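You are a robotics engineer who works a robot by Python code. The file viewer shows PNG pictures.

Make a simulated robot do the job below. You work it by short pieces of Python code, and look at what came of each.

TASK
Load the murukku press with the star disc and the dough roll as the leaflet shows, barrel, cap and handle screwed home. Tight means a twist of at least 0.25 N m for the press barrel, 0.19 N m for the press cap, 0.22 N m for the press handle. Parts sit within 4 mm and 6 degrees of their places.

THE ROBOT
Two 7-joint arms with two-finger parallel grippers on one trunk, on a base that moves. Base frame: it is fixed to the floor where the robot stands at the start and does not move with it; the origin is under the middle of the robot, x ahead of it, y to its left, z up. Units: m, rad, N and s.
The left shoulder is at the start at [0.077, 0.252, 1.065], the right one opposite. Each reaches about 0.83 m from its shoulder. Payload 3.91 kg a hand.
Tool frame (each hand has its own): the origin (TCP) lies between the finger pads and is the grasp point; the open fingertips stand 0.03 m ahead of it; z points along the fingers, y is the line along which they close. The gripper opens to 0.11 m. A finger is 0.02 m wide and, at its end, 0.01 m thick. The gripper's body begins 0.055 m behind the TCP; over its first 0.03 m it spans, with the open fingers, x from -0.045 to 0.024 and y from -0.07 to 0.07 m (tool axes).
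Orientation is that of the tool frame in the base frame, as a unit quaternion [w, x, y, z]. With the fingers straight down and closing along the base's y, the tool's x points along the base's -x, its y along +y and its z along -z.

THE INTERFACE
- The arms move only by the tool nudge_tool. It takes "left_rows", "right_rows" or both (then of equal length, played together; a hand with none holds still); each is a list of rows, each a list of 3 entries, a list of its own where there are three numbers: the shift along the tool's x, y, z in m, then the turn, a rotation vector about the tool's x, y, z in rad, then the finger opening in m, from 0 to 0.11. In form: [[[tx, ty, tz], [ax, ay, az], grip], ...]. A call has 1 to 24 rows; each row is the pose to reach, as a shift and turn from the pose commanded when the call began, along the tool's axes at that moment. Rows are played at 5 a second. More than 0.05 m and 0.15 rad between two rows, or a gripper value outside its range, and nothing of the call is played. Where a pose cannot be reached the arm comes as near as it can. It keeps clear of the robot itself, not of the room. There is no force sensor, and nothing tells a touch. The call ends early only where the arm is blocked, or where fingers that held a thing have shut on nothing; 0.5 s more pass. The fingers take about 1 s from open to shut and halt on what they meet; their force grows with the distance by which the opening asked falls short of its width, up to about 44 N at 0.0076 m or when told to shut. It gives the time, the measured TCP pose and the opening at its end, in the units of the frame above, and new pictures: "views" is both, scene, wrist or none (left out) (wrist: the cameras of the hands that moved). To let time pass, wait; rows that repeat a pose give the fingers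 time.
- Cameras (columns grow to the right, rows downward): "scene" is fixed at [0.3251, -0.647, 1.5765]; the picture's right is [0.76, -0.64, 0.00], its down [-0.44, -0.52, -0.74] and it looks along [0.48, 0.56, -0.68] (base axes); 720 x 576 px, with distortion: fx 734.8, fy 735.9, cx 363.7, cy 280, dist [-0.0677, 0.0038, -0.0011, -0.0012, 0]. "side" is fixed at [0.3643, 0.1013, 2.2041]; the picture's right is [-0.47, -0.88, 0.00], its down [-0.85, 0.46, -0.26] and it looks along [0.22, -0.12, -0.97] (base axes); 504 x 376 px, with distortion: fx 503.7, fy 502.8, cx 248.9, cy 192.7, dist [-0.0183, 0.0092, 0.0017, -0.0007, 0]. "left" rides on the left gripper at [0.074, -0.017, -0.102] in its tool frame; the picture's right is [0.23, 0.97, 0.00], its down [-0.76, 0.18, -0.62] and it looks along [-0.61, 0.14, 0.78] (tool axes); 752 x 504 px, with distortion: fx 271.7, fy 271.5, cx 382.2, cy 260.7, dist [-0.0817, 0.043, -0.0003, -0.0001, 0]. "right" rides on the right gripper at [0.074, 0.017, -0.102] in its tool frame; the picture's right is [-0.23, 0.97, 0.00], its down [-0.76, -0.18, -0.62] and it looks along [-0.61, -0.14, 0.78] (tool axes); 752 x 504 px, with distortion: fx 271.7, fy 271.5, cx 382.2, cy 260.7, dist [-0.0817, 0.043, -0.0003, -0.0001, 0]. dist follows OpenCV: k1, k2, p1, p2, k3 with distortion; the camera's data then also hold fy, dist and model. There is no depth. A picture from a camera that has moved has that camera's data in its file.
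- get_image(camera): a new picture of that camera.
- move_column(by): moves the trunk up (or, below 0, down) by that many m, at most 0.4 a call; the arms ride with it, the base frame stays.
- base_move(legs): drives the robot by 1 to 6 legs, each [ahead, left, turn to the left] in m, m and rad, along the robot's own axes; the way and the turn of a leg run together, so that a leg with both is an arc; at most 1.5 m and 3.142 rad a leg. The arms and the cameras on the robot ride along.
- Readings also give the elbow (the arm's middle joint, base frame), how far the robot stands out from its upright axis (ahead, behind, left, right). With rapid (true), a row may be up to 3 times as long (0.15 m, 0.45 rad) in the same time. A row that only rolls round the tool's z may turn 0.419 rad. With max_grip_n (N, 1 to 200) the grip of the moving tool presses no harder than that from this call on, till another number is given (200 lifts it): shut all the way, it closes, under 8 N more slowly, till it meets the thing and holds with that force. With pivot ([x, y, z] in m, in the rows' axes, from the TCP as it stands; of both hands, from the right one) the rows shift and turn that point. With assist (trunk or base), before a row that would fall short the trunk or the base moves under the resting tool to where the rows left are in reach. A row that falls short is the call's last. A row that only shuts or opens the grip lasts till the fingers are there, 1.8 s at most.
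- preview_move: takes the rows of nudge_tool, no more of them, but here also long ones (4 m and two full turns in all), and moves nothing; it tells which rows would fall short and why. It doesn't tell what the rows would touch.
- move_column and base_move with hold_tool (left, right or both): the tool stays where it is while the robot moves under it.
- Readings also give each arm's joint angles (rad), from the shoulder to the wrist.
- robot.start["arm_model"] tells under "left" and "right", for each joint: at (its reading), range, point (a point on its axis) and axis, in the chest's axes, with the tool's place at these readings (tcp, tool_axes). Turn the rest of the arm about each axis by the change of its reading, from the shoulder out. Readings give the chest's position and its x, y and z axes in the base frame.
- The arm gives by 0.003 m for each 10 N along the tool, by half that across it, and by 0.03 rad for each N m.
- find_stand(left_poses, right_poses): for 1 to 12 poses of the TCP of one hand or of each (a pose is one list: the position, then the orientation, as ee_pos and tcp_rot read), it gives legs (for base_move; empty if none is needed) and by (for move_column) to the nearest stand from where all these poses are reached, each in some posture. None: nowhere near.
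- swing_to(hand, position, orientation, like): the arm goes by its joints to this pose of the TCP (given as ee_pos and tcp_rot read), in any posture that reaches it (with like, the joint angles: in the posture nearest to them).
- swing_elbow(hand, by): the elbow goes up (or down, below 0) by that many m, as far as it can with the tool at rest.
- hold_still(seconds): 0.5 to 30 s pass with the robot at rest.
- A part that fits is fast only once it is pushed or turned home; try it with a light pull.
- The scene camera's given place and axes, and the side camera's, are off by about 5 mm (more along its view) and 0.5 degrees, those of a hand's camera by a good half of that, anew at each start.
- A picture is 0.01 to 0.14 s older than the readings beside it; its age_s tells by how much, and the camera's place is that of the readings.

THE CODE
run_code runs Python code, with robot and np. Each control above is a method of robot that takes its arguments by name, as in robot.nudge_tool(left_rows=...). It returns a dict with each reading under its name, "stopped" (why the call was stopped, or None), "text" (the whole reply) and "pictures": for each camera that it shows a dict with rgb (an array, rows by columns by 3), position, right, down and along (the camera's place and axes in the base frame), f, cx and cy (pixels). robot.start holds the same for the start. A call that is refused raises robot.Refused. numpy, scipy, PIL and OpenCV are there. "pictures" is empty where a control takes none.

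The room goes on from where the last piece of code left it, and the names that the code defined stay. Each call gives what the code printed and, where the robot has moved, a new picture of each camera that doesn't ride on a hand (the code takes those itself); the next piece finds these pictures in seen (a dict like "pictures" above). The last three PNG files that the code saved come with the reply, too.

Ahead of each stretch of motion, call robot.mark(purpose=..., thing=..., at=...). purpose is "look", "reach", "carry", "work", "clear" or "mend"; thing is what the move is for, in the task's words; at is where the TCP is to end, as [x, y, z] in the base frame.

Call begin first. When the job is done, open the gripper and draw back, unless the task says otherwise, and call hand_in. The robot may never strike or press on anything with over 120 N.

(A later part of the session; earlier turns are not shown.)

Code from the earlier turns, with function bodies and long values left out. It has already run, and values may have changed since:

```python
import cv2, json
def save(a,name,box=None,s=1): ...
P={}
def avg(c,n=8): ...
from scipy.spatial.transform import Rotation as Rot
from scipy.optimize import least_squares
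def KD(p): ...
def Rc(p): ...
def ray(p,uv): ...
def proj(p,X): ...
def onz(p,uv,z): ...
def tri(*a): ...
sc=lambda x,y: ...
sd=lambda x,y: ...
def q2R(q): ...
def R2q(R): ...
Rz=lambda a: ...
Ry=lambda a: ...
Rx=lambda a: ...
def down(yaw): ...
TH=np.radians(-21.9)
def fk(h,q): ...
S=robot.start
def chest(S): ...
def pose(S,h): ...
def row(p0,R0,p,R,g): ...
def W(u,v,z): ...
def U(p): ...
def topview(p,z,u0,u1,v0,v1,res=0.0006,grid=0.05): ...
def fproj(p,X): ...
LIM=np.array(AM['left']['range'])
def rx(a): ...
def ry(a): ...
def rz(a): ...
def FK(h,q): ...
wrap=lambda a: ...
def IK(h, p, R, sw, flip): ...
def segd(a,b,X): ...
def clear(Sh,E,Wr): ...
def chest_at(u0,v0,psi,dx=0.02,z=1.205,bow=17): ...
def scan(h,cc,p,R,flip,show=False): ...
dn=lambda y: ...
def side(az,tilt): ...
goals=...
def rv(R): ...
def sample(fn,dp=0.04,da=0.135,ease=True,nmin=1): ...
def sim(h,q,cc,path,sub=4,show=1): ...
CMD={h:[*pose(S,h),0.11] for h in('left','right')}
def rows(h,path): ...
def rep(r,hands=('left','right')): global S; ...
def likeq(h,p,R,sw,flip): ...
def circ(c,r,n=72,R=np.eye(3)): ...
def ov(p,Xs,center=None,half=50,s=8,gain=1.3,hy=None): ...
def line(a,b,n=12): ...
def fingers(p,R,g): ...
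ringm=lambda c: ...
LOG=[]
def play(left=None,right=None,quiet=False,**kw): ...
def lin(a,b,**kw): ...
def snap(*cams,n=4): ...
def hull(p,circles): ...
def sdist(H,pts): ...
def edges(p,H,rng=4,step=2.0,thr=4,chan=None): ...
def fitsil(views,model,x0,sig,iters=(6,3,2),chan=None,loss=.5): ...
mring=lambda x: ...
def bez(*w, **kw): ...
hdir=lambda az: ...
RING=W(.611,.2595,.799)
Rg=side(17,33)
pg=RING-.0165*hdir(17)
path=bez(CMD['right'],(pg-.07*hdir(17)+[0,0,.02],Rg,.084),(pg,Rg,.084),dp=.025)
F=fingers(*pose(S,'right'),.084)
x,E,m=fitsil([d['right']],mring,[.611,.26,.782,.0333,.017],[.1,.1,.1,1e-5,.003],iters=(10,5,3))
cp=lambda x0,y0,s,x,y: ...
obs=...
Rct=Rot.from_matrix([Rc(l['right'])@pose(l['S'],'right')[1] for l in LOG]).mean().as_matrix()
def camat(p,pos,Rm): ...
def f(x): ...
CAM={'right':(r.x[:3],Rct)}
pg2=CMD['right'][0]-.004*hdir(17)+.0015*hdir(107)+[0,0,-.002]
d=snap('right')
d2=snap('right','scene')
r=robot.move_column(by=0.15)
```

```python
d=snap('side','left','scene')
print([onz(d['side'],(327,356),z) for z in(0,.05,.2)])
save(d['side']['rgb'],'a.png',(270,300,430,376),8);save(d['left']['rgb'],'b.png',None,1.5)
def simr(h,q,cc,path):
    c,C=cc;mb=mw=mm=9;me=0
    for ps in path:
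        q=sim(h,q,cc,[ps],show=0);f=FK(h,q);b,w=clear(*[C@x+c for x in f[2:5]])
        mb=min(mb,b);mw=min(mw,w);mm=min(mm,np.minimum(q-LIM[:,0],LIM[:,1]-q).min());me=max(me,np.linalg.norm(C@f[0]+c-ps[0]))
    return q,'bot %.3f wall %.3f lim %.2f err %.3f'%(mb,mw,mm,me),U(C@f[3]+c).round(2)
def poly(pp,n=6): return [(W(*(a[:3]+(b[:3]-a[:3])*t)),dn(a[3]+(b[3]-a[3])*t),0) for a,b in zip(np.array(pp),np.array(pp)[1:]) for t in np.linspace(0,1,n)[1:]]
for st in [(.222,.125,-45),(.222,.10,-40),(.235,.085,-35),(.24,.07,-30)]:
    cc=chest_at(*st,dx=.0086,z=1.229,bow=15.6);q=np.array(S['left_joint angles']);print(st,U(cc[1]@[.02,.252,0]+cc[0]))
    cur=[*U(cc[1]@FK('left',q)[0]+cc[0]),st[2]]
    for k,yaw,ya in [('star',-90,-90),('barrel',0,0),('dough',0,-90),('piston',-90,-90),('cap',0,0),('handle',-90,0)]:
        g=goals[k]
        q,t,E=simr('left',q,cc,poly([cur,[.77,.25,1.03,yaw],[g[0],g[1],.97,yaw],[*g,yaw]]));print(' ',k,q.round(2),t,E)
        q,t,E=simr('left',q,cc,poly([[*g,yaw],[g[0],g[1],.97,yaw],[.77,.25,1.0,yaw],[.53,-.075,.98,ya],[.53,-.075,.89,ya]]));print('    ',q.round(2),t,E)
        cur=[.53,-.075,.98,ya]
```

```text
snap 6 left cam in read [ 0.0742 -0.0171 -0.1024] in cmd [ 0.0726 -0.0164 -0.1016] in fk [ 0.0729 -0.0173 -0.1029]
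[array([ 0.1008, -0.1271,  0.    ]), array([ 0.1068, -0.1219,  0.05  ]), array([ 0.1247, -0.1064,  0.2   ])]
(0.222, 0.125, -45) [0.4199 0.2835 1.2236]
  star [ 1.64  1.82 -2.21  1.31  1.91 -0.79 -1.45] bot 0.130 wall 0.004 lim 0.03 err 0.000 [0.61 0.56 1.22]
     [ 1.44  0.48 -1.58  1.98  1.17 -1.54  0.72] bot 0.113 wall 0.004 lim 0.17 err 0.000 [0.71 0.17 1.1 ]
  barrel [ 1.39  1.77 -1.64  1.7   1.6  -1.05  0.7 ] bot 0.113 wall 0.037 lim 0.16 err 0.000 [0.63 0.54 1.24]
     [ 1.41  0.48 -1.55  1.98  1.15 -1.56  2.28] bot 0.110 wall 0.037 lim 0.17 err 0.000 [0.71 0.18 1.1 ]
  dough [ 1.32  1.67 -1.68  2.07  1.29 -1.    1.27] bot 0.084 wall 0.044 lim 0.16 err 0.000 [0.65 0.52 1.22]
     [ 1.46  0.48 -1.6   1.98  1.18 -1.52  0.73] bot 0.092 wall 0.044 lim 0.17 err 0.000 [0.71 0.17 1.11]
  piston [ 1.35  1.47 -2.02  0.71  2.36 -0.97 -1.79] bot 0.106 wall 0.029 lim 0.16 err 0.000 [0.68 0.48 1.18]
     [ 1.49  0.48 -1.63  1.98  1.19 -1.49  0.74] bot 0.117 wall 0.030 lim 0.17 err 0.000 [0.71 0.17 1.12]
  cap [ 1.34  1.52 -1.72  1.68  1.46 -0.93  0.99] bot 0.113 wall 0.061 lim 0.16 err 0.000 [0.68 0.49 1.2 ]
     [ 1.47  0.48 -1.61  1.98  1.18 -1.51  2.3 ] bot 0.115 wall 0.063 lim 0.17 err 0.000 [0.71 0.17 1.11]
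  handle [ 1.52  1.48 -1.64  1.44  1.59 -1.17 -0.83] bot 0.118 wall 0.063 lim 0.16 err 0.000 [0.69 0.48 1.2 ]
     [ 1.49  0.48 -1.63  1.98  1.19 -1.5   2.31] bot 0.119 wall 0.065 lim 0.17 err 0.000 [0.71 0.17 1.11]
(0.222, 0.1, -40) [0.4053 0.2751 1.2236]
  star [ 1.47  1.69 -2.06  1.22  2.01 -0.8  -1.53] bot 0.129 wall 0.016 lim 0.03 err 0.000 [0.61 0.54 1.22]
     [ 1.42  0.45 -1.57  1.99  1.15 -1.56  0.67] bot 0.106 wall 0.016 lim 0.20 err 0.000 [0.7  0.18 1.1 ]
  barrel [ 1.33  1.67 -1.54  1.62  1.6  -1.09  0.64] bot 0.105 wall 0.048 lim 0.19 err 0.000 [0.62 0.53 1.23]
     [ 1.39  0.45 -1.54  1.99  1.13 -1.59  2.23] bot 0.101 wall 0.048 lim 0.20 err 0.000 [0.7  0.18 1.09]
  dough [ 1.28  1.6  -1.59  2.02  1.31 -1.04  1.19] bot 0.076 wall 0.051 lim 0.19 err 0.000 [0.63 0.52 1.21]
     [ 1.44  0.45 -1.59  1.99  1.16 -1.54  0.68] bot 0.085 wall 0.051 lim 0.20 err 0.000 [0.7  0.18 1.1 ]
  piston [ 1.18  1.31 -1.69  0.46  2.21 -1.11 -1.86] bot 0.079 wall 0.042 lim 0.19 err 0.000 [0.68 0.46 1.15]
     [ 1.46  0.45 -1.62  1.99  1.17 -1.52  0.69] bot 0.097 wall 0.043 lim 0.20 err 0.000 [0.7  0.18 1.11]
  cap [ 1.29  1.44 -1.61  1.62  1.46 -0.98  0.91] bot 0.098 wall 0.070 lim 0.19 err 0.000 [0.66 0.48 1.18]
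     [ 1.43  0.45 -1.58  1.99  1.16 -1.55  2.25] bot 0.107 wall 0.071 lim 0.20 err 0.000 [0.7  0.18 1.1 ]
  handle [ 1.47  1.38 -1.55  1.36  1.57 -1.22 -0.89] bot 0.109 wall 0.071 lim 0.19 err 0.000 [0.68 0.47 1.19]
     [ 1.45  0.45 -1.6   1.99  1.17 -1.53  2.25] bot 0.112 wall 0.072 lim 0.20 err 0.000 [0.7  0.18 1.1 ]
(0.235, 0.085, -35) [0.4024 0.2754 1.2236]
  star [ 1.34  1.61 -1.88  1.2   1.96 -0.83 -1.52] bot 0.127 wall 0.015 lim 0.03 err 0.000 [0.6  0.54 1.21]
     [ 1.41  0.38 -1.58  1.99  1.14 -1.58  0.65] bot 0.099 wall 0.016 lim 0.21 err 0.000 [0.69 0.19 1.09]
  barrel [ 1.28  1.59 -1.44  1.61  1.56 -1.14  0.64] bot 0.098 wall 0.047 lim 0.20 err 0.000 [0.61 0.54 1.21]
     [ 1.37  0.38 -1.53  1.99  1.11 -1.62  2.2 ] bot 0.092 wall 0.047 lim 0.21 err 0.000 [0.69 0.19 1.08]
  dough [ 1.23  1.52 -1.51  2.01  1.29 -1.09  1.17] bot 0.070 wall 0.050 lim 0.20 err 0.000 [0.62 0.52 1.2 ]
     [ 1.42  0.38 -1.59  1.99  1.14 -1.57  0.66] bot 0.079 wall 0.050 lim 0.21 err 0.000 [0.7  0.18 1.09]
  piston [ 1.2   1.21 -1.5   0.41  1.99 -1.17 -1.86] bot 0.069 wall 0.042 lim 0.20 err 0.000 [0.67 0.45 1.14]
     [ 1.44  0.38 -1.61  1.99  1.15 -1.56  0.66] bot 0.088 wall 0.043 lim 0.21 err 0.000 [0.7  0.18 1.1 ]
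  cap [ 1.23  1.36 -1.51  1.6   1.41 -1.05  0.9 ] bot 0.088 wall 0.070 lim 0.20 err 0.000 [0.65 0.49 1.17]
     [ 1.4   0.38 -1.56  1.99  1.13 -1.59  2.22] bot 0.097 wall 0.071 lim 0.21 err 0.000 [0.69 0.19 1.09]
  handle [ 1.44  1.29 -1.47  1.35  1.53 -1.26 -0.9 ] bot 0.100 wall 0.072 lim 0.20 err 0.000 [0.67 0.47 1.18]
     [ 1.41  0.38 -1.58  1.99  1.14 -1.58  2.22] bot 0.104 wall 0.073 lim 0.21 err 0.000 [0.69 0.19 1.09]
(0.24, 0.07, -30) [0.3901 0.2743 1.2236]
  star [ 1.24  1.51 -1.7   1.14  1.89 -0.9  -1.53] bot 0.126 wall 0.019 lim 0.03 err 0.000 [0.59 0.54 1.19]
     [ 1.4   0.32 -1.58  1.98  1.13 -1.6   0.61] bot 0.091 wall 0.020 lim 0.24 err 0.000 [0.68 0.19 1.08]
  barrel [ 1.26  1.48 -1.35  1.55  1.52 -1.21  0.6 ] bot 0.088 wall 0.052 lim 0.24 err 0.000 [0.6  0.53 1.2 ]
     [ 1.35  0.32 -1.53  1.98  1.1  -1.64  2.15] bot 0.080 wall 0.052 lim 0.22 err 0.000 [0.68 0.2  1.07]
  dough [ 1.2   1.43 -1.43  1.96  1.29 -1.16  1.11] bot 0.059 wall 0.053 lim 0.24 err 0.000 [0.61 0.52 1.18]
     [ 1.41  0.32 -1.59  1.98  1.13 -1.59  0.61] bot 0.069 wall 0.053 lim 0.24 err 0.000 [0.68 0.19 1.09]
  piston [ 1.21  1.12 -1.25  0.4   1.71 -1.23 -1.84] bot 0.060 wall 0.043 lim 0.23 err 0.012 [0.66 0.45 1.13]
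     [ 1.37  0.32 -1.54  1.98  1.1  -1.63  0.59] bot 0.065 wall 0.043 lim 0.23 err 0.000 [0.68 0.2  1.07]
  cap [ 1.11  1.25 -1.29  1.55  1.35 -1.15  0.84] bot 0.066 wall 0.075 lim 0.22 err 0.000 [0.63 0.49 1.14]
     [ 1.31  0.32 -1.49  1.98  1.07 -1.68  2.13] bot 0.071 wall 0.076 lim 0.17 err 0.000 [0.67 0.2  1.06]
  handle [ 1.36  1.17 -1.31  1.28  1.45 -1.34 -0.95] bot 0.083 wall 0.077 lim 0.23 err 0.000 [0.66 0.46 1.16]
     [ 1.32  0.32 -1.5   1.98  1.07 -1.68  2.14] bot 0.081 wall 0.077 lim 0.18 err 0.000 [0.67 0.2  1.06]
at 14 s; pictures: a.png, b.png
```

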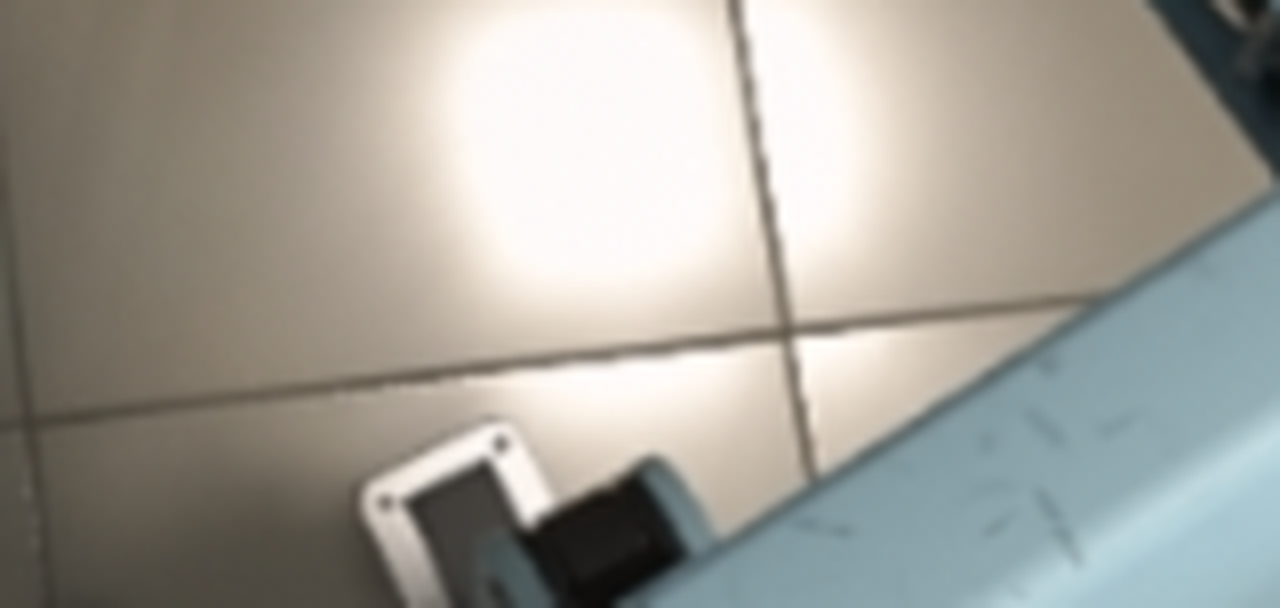

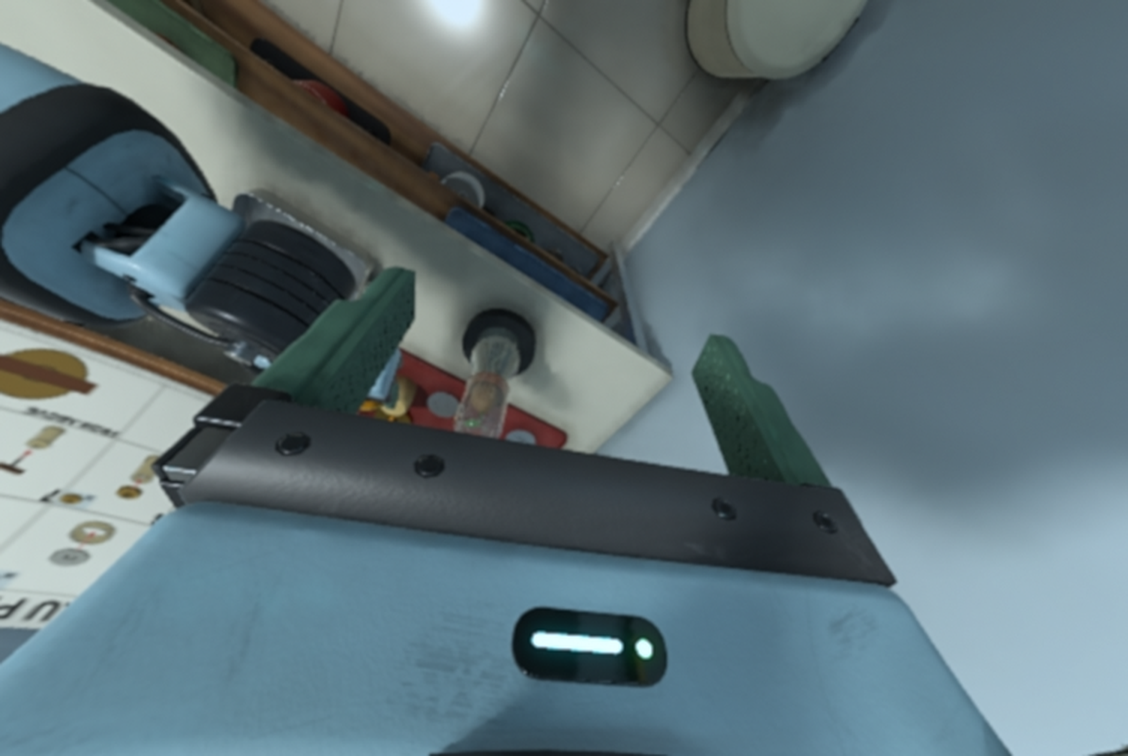

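```python
bx,by_,bh=S['robot x, y, heading'];goal=W(.227,.10,0)[:2];th=TH+np.radians(-42)-bh
dloc=(rz(-bh)@np.r_[goal-[bx,by_],0])[:2]
V=np.array([[np.sin(th),-(1-np.cos(th))],[1-np.cos(th),np.sin(th)]])/th
leg=[*np.linalg.solve(V,dloc),th];print(leg)
robot.mark(purpose='carry',thing='press ring',at=W(.515,-.075,.81).tolist())
r=robot.base_move(legs=[[float(x) for x in leg]]);print(r['text'])
for h in CMD: CMD[h][:2]=pose(r,h)
rep(r);print(U([*S['robot x, y, heading'][:2],0]),np.degrees(S['robot x, y, heading'][2]-TH))
d=snap('left','right','scene','side')
save(np.vstack([d['left']['rgb'],d['right']['rgb']]),'a.png',None,1.4)
```

```text
[np.float64(0.2148537602689093), np.float64(0.14106641410325624), np.float64(-1.1162653920243764)]
time_s: 17.0
left_ee_pos: [0.5877, -0.2602, 1.2436]
left_tcp_rot: [0.0, 0.527, 0.85, 0.0]
left_finger_gap: 0.11
left_joint angles: [2.063, 0.705, -1.175, 1.911, 1.937, -2.007, 1.323]
left_elbow: [0.779, -0.0615, 1.2959]
right_ee_pos: [0.5262, -0.5506, 1.0134]
right_tcp_rot: [0.268, 0.727, -0.494, 0.395]
right_finger_gap: 0.0662
right_joint angles: [1.496, 0.141, -1.433, 1.45, 0.239, -1.419, -1.721]
right_elbow: [0.1591, -0.4267, 1.1139]
trunk travel left (down, up): [-0.478, 0.036]
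robot x, y, heading: [0.2455, 0.0026, -1.11]
stands out: [0.655, 0.28, 0.52, 0.334]
chest position: [0.2532, -0.0062, 1.2293]
chest axes: [[0.4277, -0.863, -0.2688], [0.896, 0.444, 0.0002], [0.1192, -0.2409, 0.9632]]
t 17.0 stopped None chest [0.2532, -0.0062, 1.2293] [0.1192, -0.2409, 0.9632] base [0.2455, 0.0026, -1.11] out [0.655, 0.28, 0.52, 0.334]
left tcp [ 0.6423 -0.0222  1.2436] dev mm [0. 0. 0.] rot [0. 0. 0.] gap 0.11 q [2.063, 0.705, -1.175, 1.911, 1.937, -2.007, 1.323] E [0.746 0.233 1.296] bot/wall [0.192 0.316]
right tcp [ 0.6936 -0.3146  1.0134] dev mm [0. 0. 0.] rot [0. 0. 0.] gap 0.0662 q [1.496, 0.141, -1.433, 1.45, 0.239, -1.419, -1.721] E [ 0.307 -0.337  1.114] bot/wall [0.495 0.692]
[0.2268 0.094  0.    ] -41.69831525952139
snap 7 left cam in read [ 0.0737 -0.0173 -0.1031] in cmd [ 0.0737 -0.0173 -0.1031] in fk [ 0.0737 -0.0183 -0.1028]
snap 7 right cam in read [ 0.0734  0.0179 -0.1032] in cmd [ 0.0734  0.0179 -0.1032] in fk [ 0.0736  0.0186 -0.1032]
at 17 s; pictures: scene, side, a.png
```

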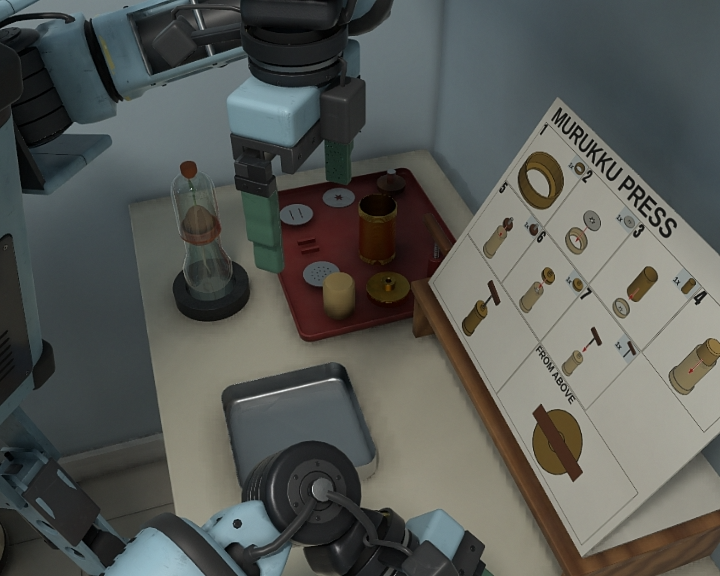

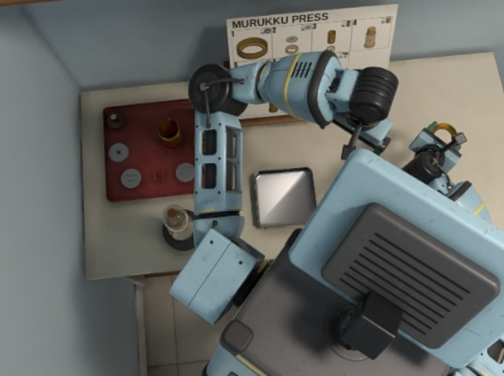

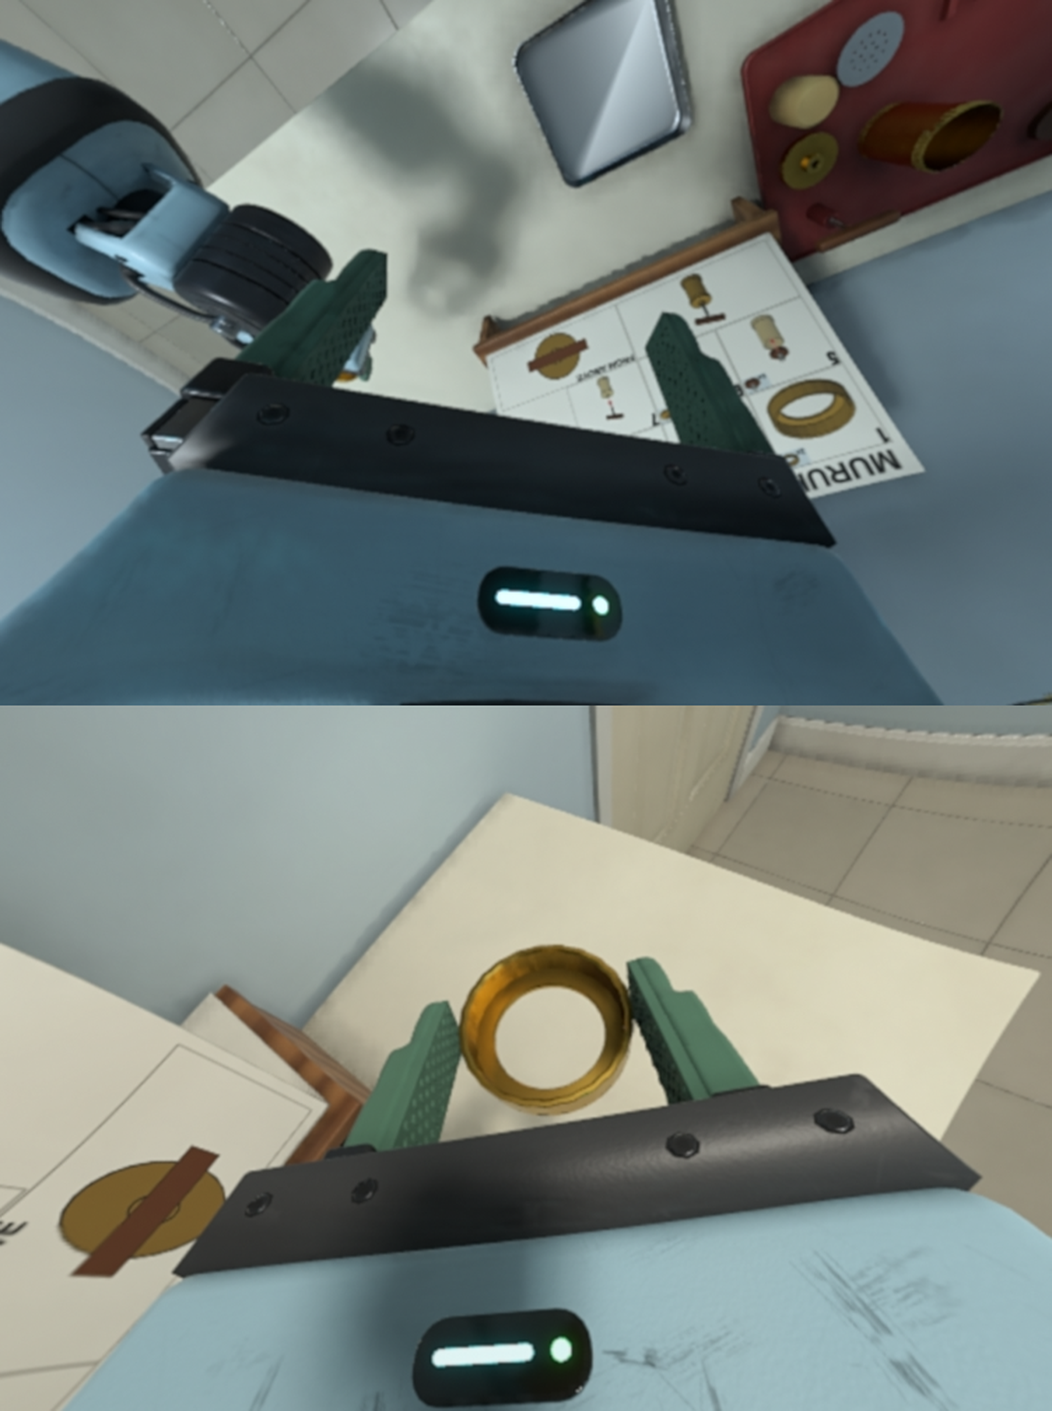

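```python
def both(fl,fr):
    a=fl(1);b=fr(1);n=max(len(a),len(b));return fl(n),fr(n)
ASM=W(.537,-.08,.782)
Rr=side(0,33);pr=ASM-.0185*hdir(0);pr[2]=.8135
pl,prr=both(lambda n:bez(CMD['left'],(W(.76,.2,1.12),dn(10),.1),(W(.82,.45,1.0),dn(70),.09),nmin=n),
            lambda n:bez(CMD['right'],(pr+[0,0,.1],Rr,0),(pr+[0,0,.006],Rr,0),nmin=n))
print(len(pl))
sim('left',S['left_joint angles'],chest(S),pl,show=4);sim('right',S['right_joint angles'],chest(S),prr,show=4)
t=robot.preview_move(left_rows=rows('left',pl),right_rows=rows('right',prr))['text'];print(t)
if t.startswith('every'):
    play(left=pl,right=prr)
    d=snap('left','right','scene','side')
    save(np.vstack([d['left']['rgb'],d['right']['rgb']]),'a.png',None,1.4)
```

```text
16
0 [ 2.05  0.76 -1.18  1.95  1.94 -2.    1.36] tcp [ 0.65  -0.007  1.235] E [0.75 0.25 1.29] W [ 0.65 -0.01  1.43] bot 0.188 wall 0.316 err 0.000
4 [ 1.93  1.25 -1.21  2.18  1.86 -1.91  1.56] tcp [0.71  0.119 1.167] E [0.72 0.41 1.25] W [0.71 0.12 1.36] bot 0.146 wall 0.188 err 0.000
8 [ 1.8   1.69 -1.3   2.19  1.71 -1.75  1.61] tcp [0.76  0.246 1.101] E [0.63 0.52 1.23] W [0.76 0.25 1.29] bot 0.140 wall 0.074 err 0.000
12 [ 1.72  1.96 -1.48  2.01  1.6  -1.53  1.68] tcp [0.8   0.372 1.038] E [0.56 0.57 1.24] W [0.8  0.37 1.23] bot 0.157 wall 0.029 err 0.000
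15 [ 1.7   2.02 -1.6   1.81  1.59 -1.41  1.74] tcp [0.82 0.45 1.  ] E [0.54 0.57 1.24] W [0.82 0.45 1.19] bot 0.162 wall 0.021 err 0.000
0 [ 1.48  0.16 -1.44  1.51  0.23 -1.42 -1.72] tcp [ 0.687 -0.305  1.009] E [ 0.3  -0.34  1.11] W [ 0.57 -0.19  1.11] bot 0.490 wall 0.692 err 0.000
4 [ 1.4   0.28 -1.54  1.83  0.16 -1.39 -1.71] tcp [ 0.632 -0.232  0.975] E [ 0.26 -0.36  1.08] W [ 0.49 -0.15  1.08] bot 0.449 wall 0.692 err 0.000
8 [ 1.32  0.34 -1.67  2.02  0.02 -1.31 -1.72] tcp [ 0.579 -0.162  0.932] E [ 0.24 -0.36  1.06] W [ 0.43 -0.12  1.04] bot 0.424 wall 0.692 err 0.000
12 [ 1.21  0.36 -1.83  2.06 -0.17 -1.18 -1.72] tcp [ 0.533 -0.099  0.874] E [ 0.21 -0.35  1.03] W [ 0.37 -0.09  0.98] bot 0.411 wall 0.692 err 0.000
15 [ 1.12  0.35 -1.9   1.95 -0.31 -1.06 -1.68] tcp [ 0.519 -0.08   0.82 ] E [ 0.2  -0.33  1.  ] W [ 0.36 -0.08  0.92] bot 0.409 wall 0.685 err 0.000
every row is in reach
NOTE ["left joints allow a turn about the tool's z of: [4.712, -1.222]", "right joints allow a turn about the tool's z of: [3.142, -2.094]"]
t 20.7 stopped None chest [0.2524, -0.0077, 1.2277] [0.1204, -0.2434, 0.9624] base [0.2457, 0.0024, -1.111] out [0.387, 0.28, 0.709, 0.401]
left tcp [0.8238 0.4511 1.003 ] dev mm [3.8 1.1 3. ] rot [-0.0043  0.0042 -0.0008] gap 0.0911 q [1.969, 2.025, -1.726, 1.796, 1.513, -1.539, 1.724] E [0.541 0.573 1.204] bot/wall [0.145 0.022]
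right tcp [ 0.5222 -0.0817  0.8188] dev mm [ 3.7 -1.7 -0.7] rot [-0.0053  0.0018 -0.0052] gap 0.0662 q [1.119, 0.339, -1.89, 1.946, -0.304, -1.068, -1.682] E [ 0.204 -0.331  1.001] bot/wall [0.407 0.684]
snap 8 left cam in read [ 0.0742 -0.0161 -0.1015] in cmd [ 0.0713 -0.0194 -0.1049] in fk [ 0.0728 -0.0178 -0.1029]
snap 8 right cam in read [ 0.0722  0.014  -0.1058] in cmd [ 0.0738  0.0149 -0.1023] in fk [ 0.0741  0.0148 -0.1042]
at 21 s; pictures: scene, side, a.png
```

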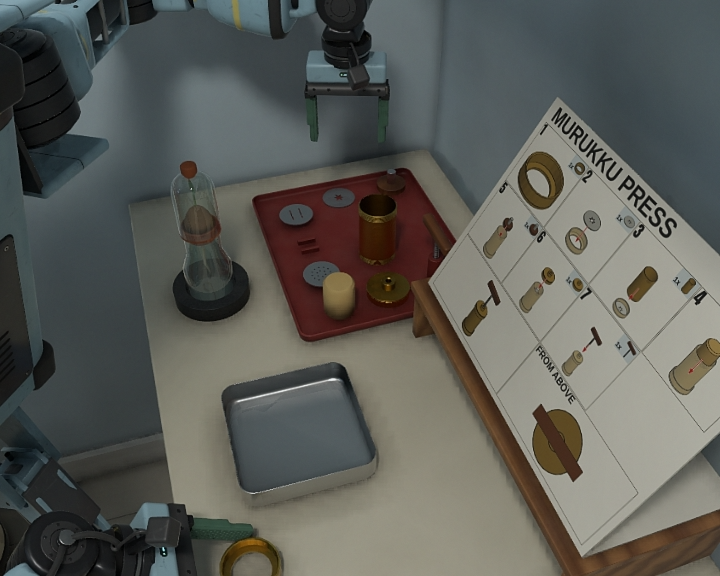

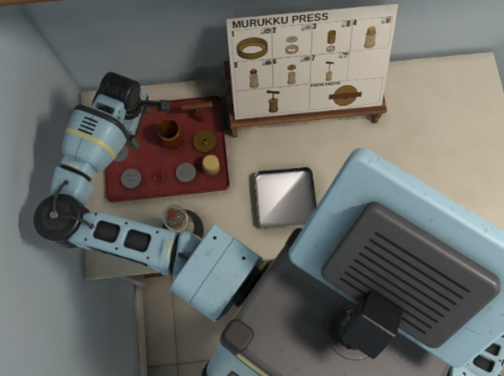

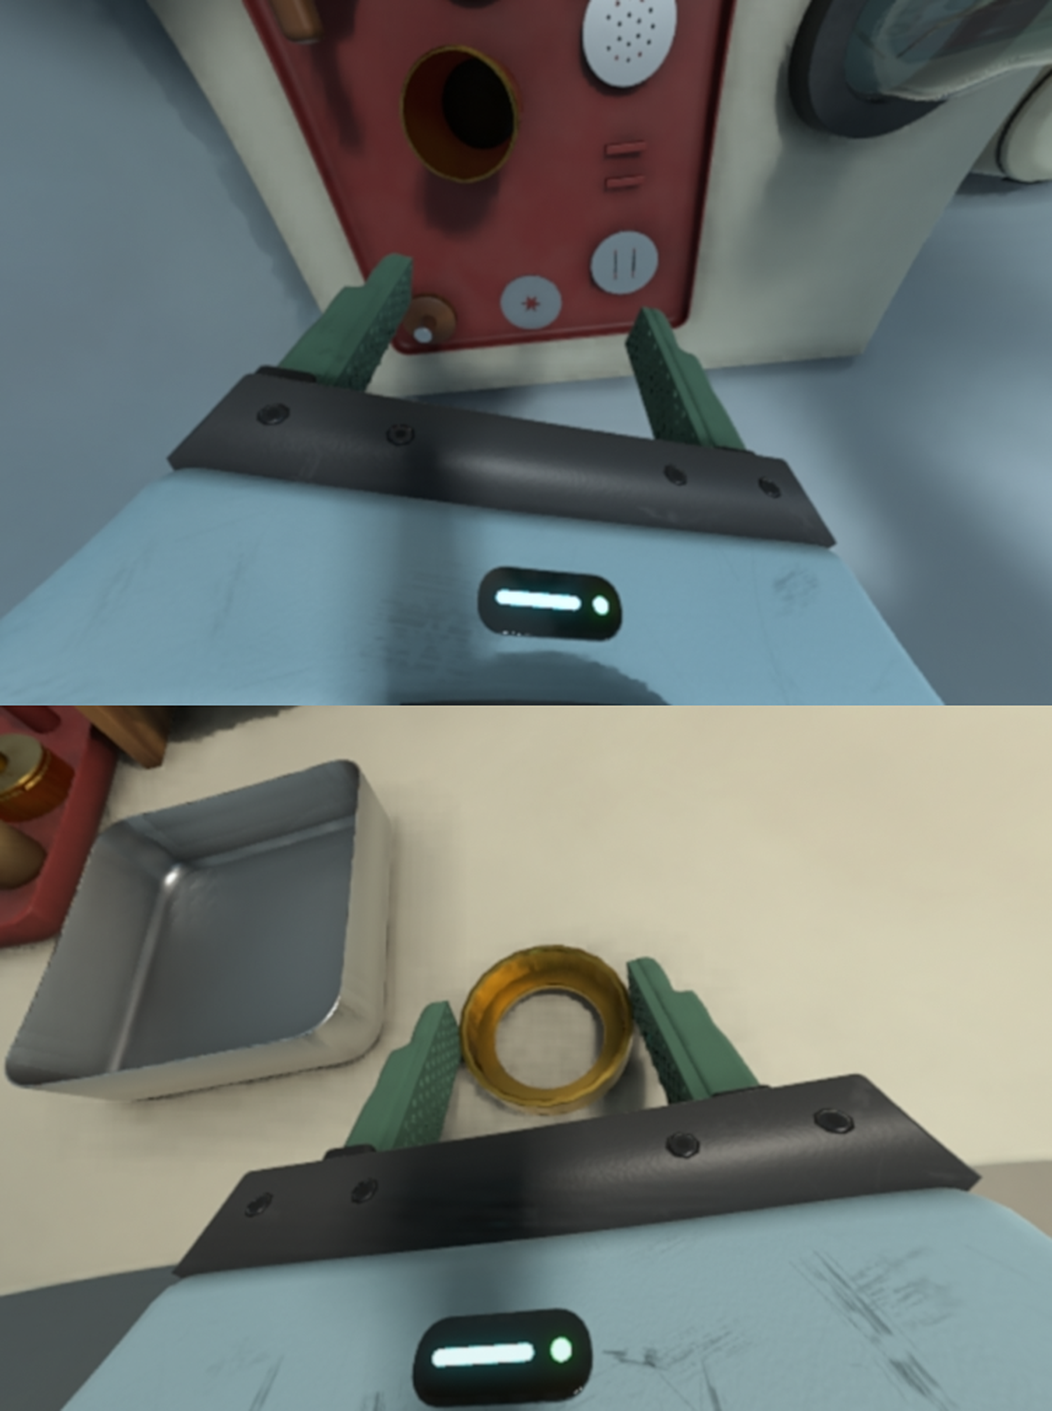

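```python
Rcl=Rot.from_matrix([Rc(l['left'])@pose(l['S'],'left')[1] for l in LOG if 'left' in l]).mean().as_matrix();print(Rcl)
CAM['left']=(np.array([.0735,-.017,-.1025]),Rcl)
def tcam(d,h,ps=None):
    # camera placed on a given tool pose by the calibrated mount
    p,R=(d['CMD'][h][:2] if ps is None else ps[:2]);return camat(d[h],p+R@CAM[h][0],CAM[h][1]@R.T)
def bestpose(d,h):
    s=d['S'];p,R=pose(s,h);c,C=chest(s);f=FK(h,s[h+'_joint angles']);Ps=[p,C@f[0]+c];Rs=[R,C@f[1]]
    if h in d:
        R3=Rc(d[h]).T@CAM[h][1];Rs.append(R3);Ps.append(d[h]['position']-R3@[.0735,.017*(1 if h=='right' else -1),-.1025])
    return np.mean(Ps,0),Rot.from_matrix(Rs).mean().as_matrix()
I0=(np.zeros(3),np.eye(3))
save(np.vstack([ov(tcam(LOG[i],'left',I0),[fingers(*I0,g+.005)],(375,220),130,6,hy=55,gain=1.8) for i,g in((7,.11),(8,.0911))]),'a.png')
mdisc=lambda x:[circ(W(x[0],x[1],x[2]),x[3])]
for nm,v in (('left',[tcam(d,'left',bestpose(d,'left'))]),('scene',[d['scene']])):
    print(nm,*fitsil(v,mdisc,[.837,.56,.7895,.029],[.1,.1,1e-5,.01])[::2])
    print(nm,*fitsil(v,mdisc,[.751,.525,.797,.029],[.1,.1,1e-5,.01])[::2])
bp=bestpose(d,'right');v=tcam(d,'right',bp)
x,E,m=fitsil([v],mring,[.539,-.081,.788,.034,.017],[.1,.1,.1,1e-5,.001]);print(x,m,U(bp[0]))
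bp4=bestpose(LOG[4],'right');x4,E,m=fitsil([tcam(LOG[4],'right',bp4)],mring,[.61,.258,.782,.034,.017],[.1,.1,.1,1e-5,.001]);print(x4,m,U(bp4[0]))
print(fitsil([tcam(LOG[i],'right',bestpose(LOG[i],'right')) for i in(2,3)],mring,[.61,.258,.782,.034,.017],[.1,.1,.1,.1,.01])[::2])
save(ov(v,mring(x),None,100,5),'b.png')
```

```text
[[ 0.2266  0.974   0.0002]
 [-0.7613  0.1772 -0.6237]
 [-0.6076  0.1412  0.7816]]
left [0.8383 0.5499 0.7895 0.0285] 0.0986396550294728
left [0.753  0.5171 0.797  0.0287] 0.08579583422164205
scene [0.8375 0.5619 0.7895 0.0291] 0.09103613496598939
scene [0.7499 0.5277 0.797  0.0296] 0.10538157424773686
[ 0.5374 -0.0809  0.7873  0.034   0.0174] 0.24351055424864398 [ 0.5204 -0.0804  0.8188]
[0.6076 0.2584 0.7818 0.034  0.0171] 0.21786930552335093 [0.5915 0.2538 0.8127]
(array([0.6109, 0.2594, 0.7773, 0.0355, 0.0161]), 0.3106752121546208)
at 21 s; pictures: a.png, b.png
```

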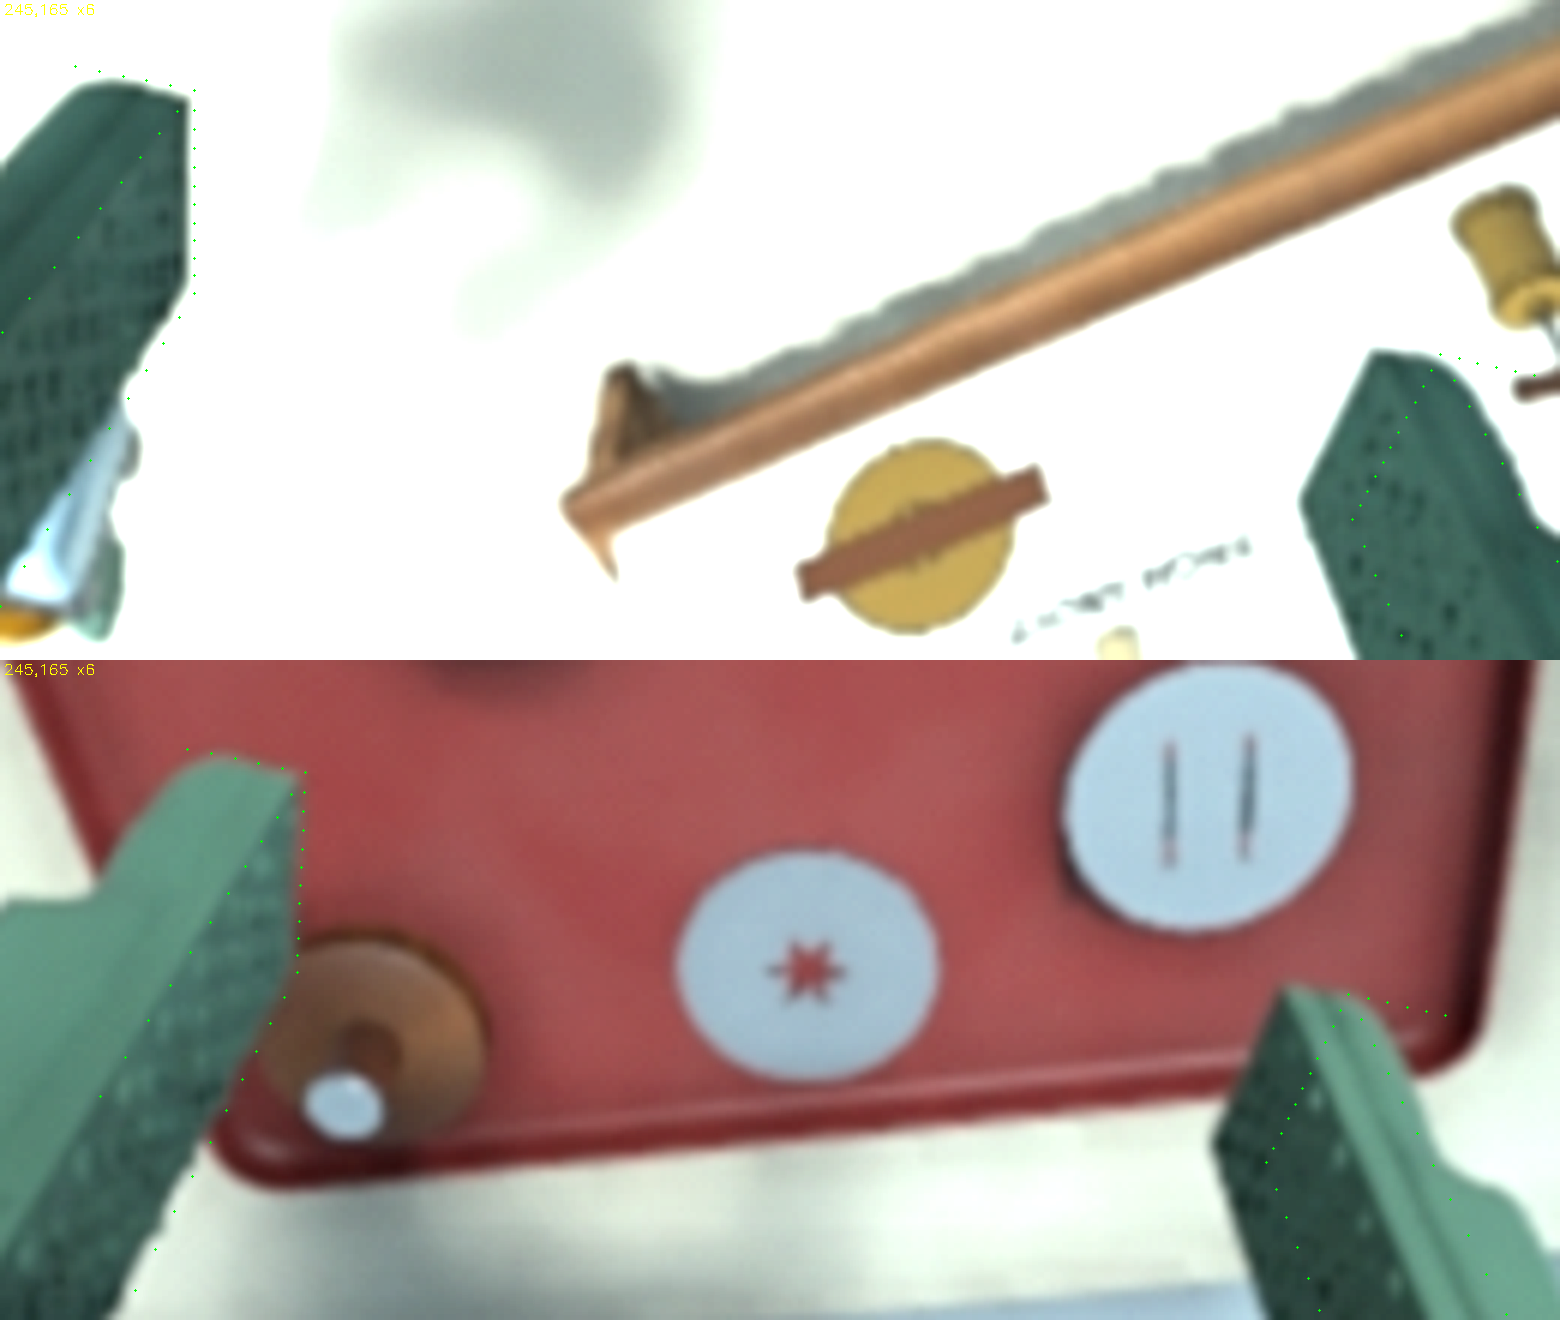

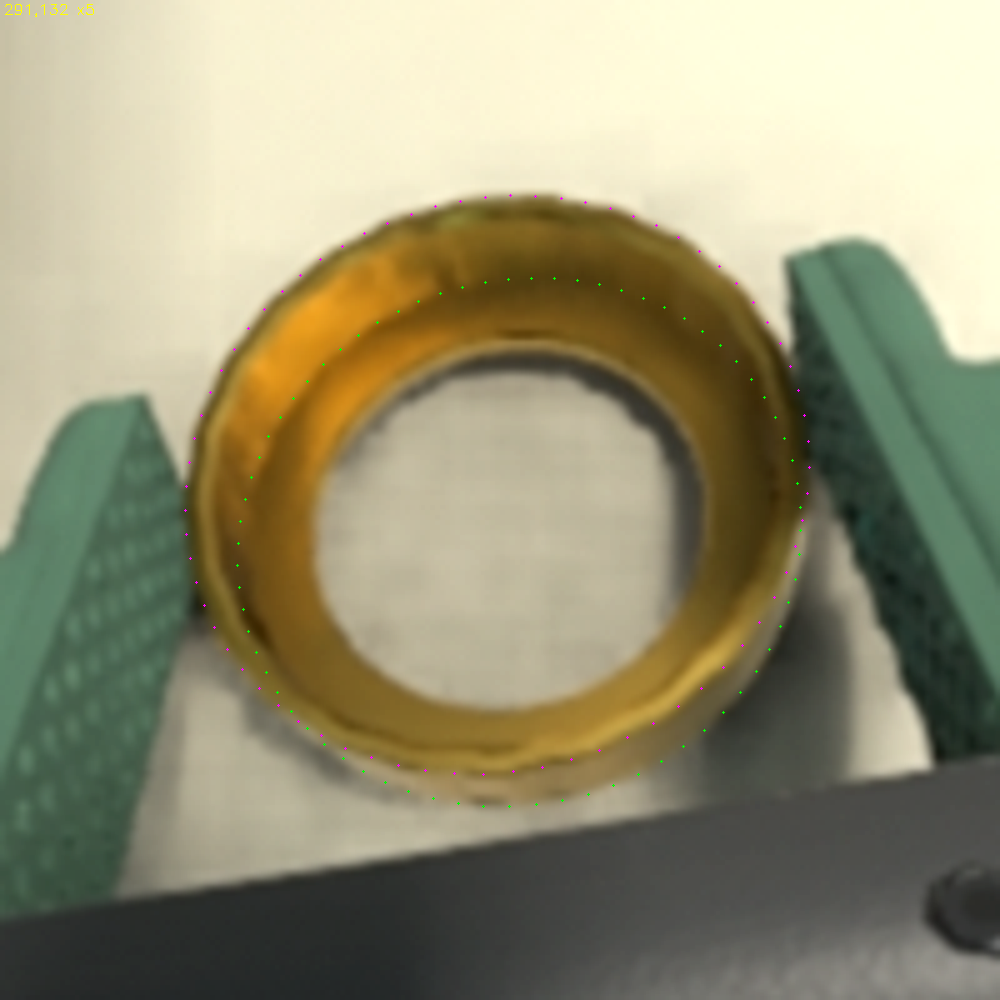

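```python
obsL=[(.11,(245,165,6),[(189,99),(189,285),(1372,350),(1300,500)]),(.0905,(245,165,6),[(301,113),(292,305),(1283,325),(1210,482)])]
obsR=[obs[0],(.088,)+obs[1][1:],(.0845,)+obs[2][1:]]
body={'left':[(391,592),(572,621),(965,679),(1100,695),(241,657),(1195,776),(352,534),(1121,653)],'right':[(370,713),(521,693),(976,628),(1192,594),(248,810),(1401,675),(347,667),(1228,527)]}
R00={'left':Rcl,'right':Rct};p00={'left':np.array([.0736,-.0172,-.1026]),'right':np.array([.0736,.0168,-.1026])}
def mount(x,h):
    y=x[:6] if h=='left' else x[6:12];return p00[h]+y[:3],R00[h]@cv2.Rodrigues(np.array(y[3:]))[0]
def fgrip(x):
    o=[];dl,xs,zs,y1,y2,yc,zr,zf=x[12:20]
    for h,ob in(('left',obsL),('right',obsR)):
        cam=camat(P[h],*mount(x,h))
        for g,cr,pp in ob:
            X=[[.01,-(g+dl)/2,.03],[-.01,-(g+dl)/2,.03],[.01,(g+dl)/2,.03],[-.01,(g+dl)/2,.03]]
            o+=list((fproj(cam,np.array(X))-[cp(*cr,*a) for a in pp]).ravel()/.6)
        X=[[xs,-y1,zs],[xs,-y2,zs],[xs,y2,zs],[xs,y1,zs],[xs,-yc,zr],[xs,yc,zr],[xs,-yc,zf],[xs,yc,zf]]
        o+=list(((fproj(cam,np.array(X))-[cp(0,0,2,*a) for a in body[h]])/np.array([1,1,1,1,3,3,4,4])[:,None]).ravel())
    return np.r_[o,x[:12]/np.tile([.0025]*3+[.004]*3,2),(dl-.003)/.002]
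r=least_squares(fgrip,np.r_[np.zeros(12),.003,.024,-.063,.05,.028,.07,-.072,-.055],x_scale=1e-3,loss='soft_l1');XG=r.x;print(r.x,r.fun.round(1))
print(np.sqrt(np.diag(np.linalg.inv(r.jac.T@r.jac))))
for h in CAM: CAM[h]=mount(XG,h)
print(*fitsil([tcam(d,'left',bestpose(d,'left'))],mdisc,[.837,.555,.7895,.029],[.1,.1,1e-5,.01])[::2])
x,E,m=fitsil([tcam(d,'right')],mring,[.535,-.079,.788,.034,.017],[.1,.1,.1,1e-5,.001]);print(x,m,U(CMD['right'][0]))
```

```text
[ 0.0047  0.0023 -0.0076  0.0026  0.0035  0.001  -0.0025 -0.0022 -0.0008  0.0002 -0.0009  0.0022  0.0052  0.0236 -0.0665  0.0478  0.0263  0.0567 -0.0774
 -0.0582] [ 0.6 -1.1  0.7  0.4  0.5 -1.5 -1.5  0.5 -0.5  1.1 -0.1  0.1  0.2 -0.1 -0.   0.7 -0.6 -0.   0.2  0.   0.3 -0.6 -0.2  0.2 -0.2 -0.2  0.2 -0.2  0.2 -0.   0.1
  0.4 -0.1 -0.7  0.7  2.4 -0.3 -0.2 -0.3  1.1 -0.3 -0.7 -0.6  1.1  0.6  0.1  0.1 -0.8 -0.1 -0.5  0.9  1.1  0.2 -0.4  0.1 -0.8  0.  -0.1  0.1  0.   0.1  0.2
 -0.3  0.1 -0.6  0.1 -0.4  0.   0.5 -0.   0.1 -0.   1.9  0.9 -3.   0.6  0.9  0.2 -1.  -0.9 -0.3  0.  -0.2  0.5  1.1]
[0.0008 0.0005 0.0012 0.0024 0.0038 0.0025 0.0007 0.0005 0.0011 0.0023 0.0035 0.0024 0.0008 0.0009 0.001  0.0009 0.0005 0.0011 0.0011 0.0012]
[0.8349 0.5515 0.7895 0.0292] 0.08712913004612233
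[ 0.536  -0.0802  0.7871  0.034   0.0174] 0.21998349231216707 [ 0.5185 -0.08    0.8195]
at 21 s; pictures: none, as the robot has not moved
```

```python
def resync(h,d):
    CMD[h][:2]=bestpose(d,h)
print(U(bestpose(d,'left')[0]-CMD['left'][0]),U(rv(bestpose(d,'left')[1]@CMD['left'][1].T)))
resync('left',d)
pr0=CMD['right'][0]+[0,0,-.0065]
play(right=[(pr0+[0,0,.002],Rr,0),(pr0,Rr,0),(pr0,Rr,.076)])
Rh=side(0,12);ph=W(.517,-.0802,.8005)
pl,prr=both(lambda n:bez(CMD['left'],(W(.84,.54,.93),dn(88),.072),(W(.835,.552,.865),dn(90),.07),dp=.03,nmin=n),lambda n:lin(CMD['right'],(ph,Rh,.076),nmin=n))
sim('left',S['left_joint angles'],chest(S),pl,show=1)
robot.mark(purpose='reach',thing='star disc',at=W(.835,.552,.818).tolist())
play(left=pl,right=prr)
d=snap('left','right','scene')
save(np.vstack([d['left']['rgb'],d['right']['rgb']]),'a.png',None,1.4)
```

```text
[0.0029 0.0006 0.0021] [-0.0059  0.0029 -0.0017]
NOTE ["right joints allow a turn about the tool's z of: [3.142, -2.094]"]
t 21.5 stopped None chest [0.2526, -0.0076, 1.2277] [0.1205, -0.2434, 0.9624] base [0.2457, 0.0024, -1.111] out [0.39, 0.28, 0.708, 0.4]
right tcp [ 0.5208 -0.0795  0.811 ] dev mm [ 2.3  0.5 -2. ] rot [-0.0028 -0.0023 -0.0042] gap 0.0761 q [1.105, 0.337, -1.894, 1.923, -0.325, -1.054, -1.672] E [ 0.203 -0.329  0.996] bot/wall [0.407 0.684]
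0 [ 1.97  2.03 -1.75  1.76  1.51 -1.51  1.73] tcp [0.825 0.462 0.993] E [0.54 0.57 1.2 ] W [0.83 0.46 1.18] bot 0.145 wall 0.021 err 0.000
1 [ 1.97  2.03 -1.8   1.69  1.51 -1.46  1.73] tcp [0.829 0.483 0.974] E [0.54 0.57 1.2 ] W [0.83 0.48 1.16] bot 0.144 wall 0.020 err 0.000
2 [ 1.97  2.03 -1.86  1.62  1.51 -1.4   1.74] tcp [0.832 0.503 0.953] E [0.54 0.57 1.2 ] W [0.83 0.5  1.14] bot 0.143 wall 0.021 err 0.000
3 [ 1.98  2.02 -1.93  1.55  1.52 -1.33  1.74] tcp [0.835 0.522 0.93 ] E [0.54 0.57 1.2 ] W [0.83 0.52 1.12] bot 0.141 wall 0.022 err 0.000
4 [ 2.    2.   -2.02  1.47  1.54 -1.26  1.74] tcp [0.836 0.537 0.906] E [0.54 0.57 1.19] W [0.84 0.54 1.1 ] bot 0.137 wall 0.024 err 0.000
5 [ 2.03  1.98 -2.12  1.4   1.56 -1.18  1.73] tcp [0.836 0.549 0.879] E [0.55 0.57 1.19] W [0.84 0.55 1.07] bot 0.133 wall 0.028 err 0.000
6 [ 2.04  1.97 -2.18  1.37  1.58 -1.13  1.73] tcp [0.835 0.552 0.865] E [0.56 0.57 1.18] W [0.84 0.55 1.06] bot 0.131 wall 0.030 err 0.000
NOTE ["left joints allow a turn about the tool's z of: [4.712, -1.222]", "right joints allow a turn about the tool's z of: [5.76, -2.094]"]
t 23.4 stopped None chest [0.2548, -0.0096, 1.2262] [0.123, -0.2486, 0.9608] base [0.2457, 0.0024, -1.111] out [0.389, 0.28, 0.799, 0.411]
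left tcp [0.8344 0.5512 0.8615] dev mm [-0.6 -0.8 -3.5] rot [ 0.0094 -0.0039  0.0024] gap 0.07 q [2.016, 1.962, -2.178, 1.379, 1.587, -1.108, 1.738] E [0.561 0.569 1.186] bot/wall [0.13  0.031]
right tcp [ 0.5182 -0.0805  0.7992] dev mm [ 1.2 -0.3 -1.3] rot [ 0.0038 -0.0008 -0.006 ] gap 0.0761 q [0.934, 0.365, -1.885, 1.749, -0.995, -0.963, -1.316] E [ 0.163 -0.306  0.962] bot/wall [0.42  0.685]
snap 9 left cam in read [ 0.073  -0.0184 -0.1033] in cmd [ 0.0747 -0.0176 -0.0992] in fk [ 0.0737 -0.016  -0.1032]
snap 9 right cam in read [ 0.0745  0.0152 -0.1033] in cmd [ 0.0733  0.0154 -0.1019] in fk [ 0.075   0.0144 -0.1046]
at 23 s; pictures: scene, side, a.png
```

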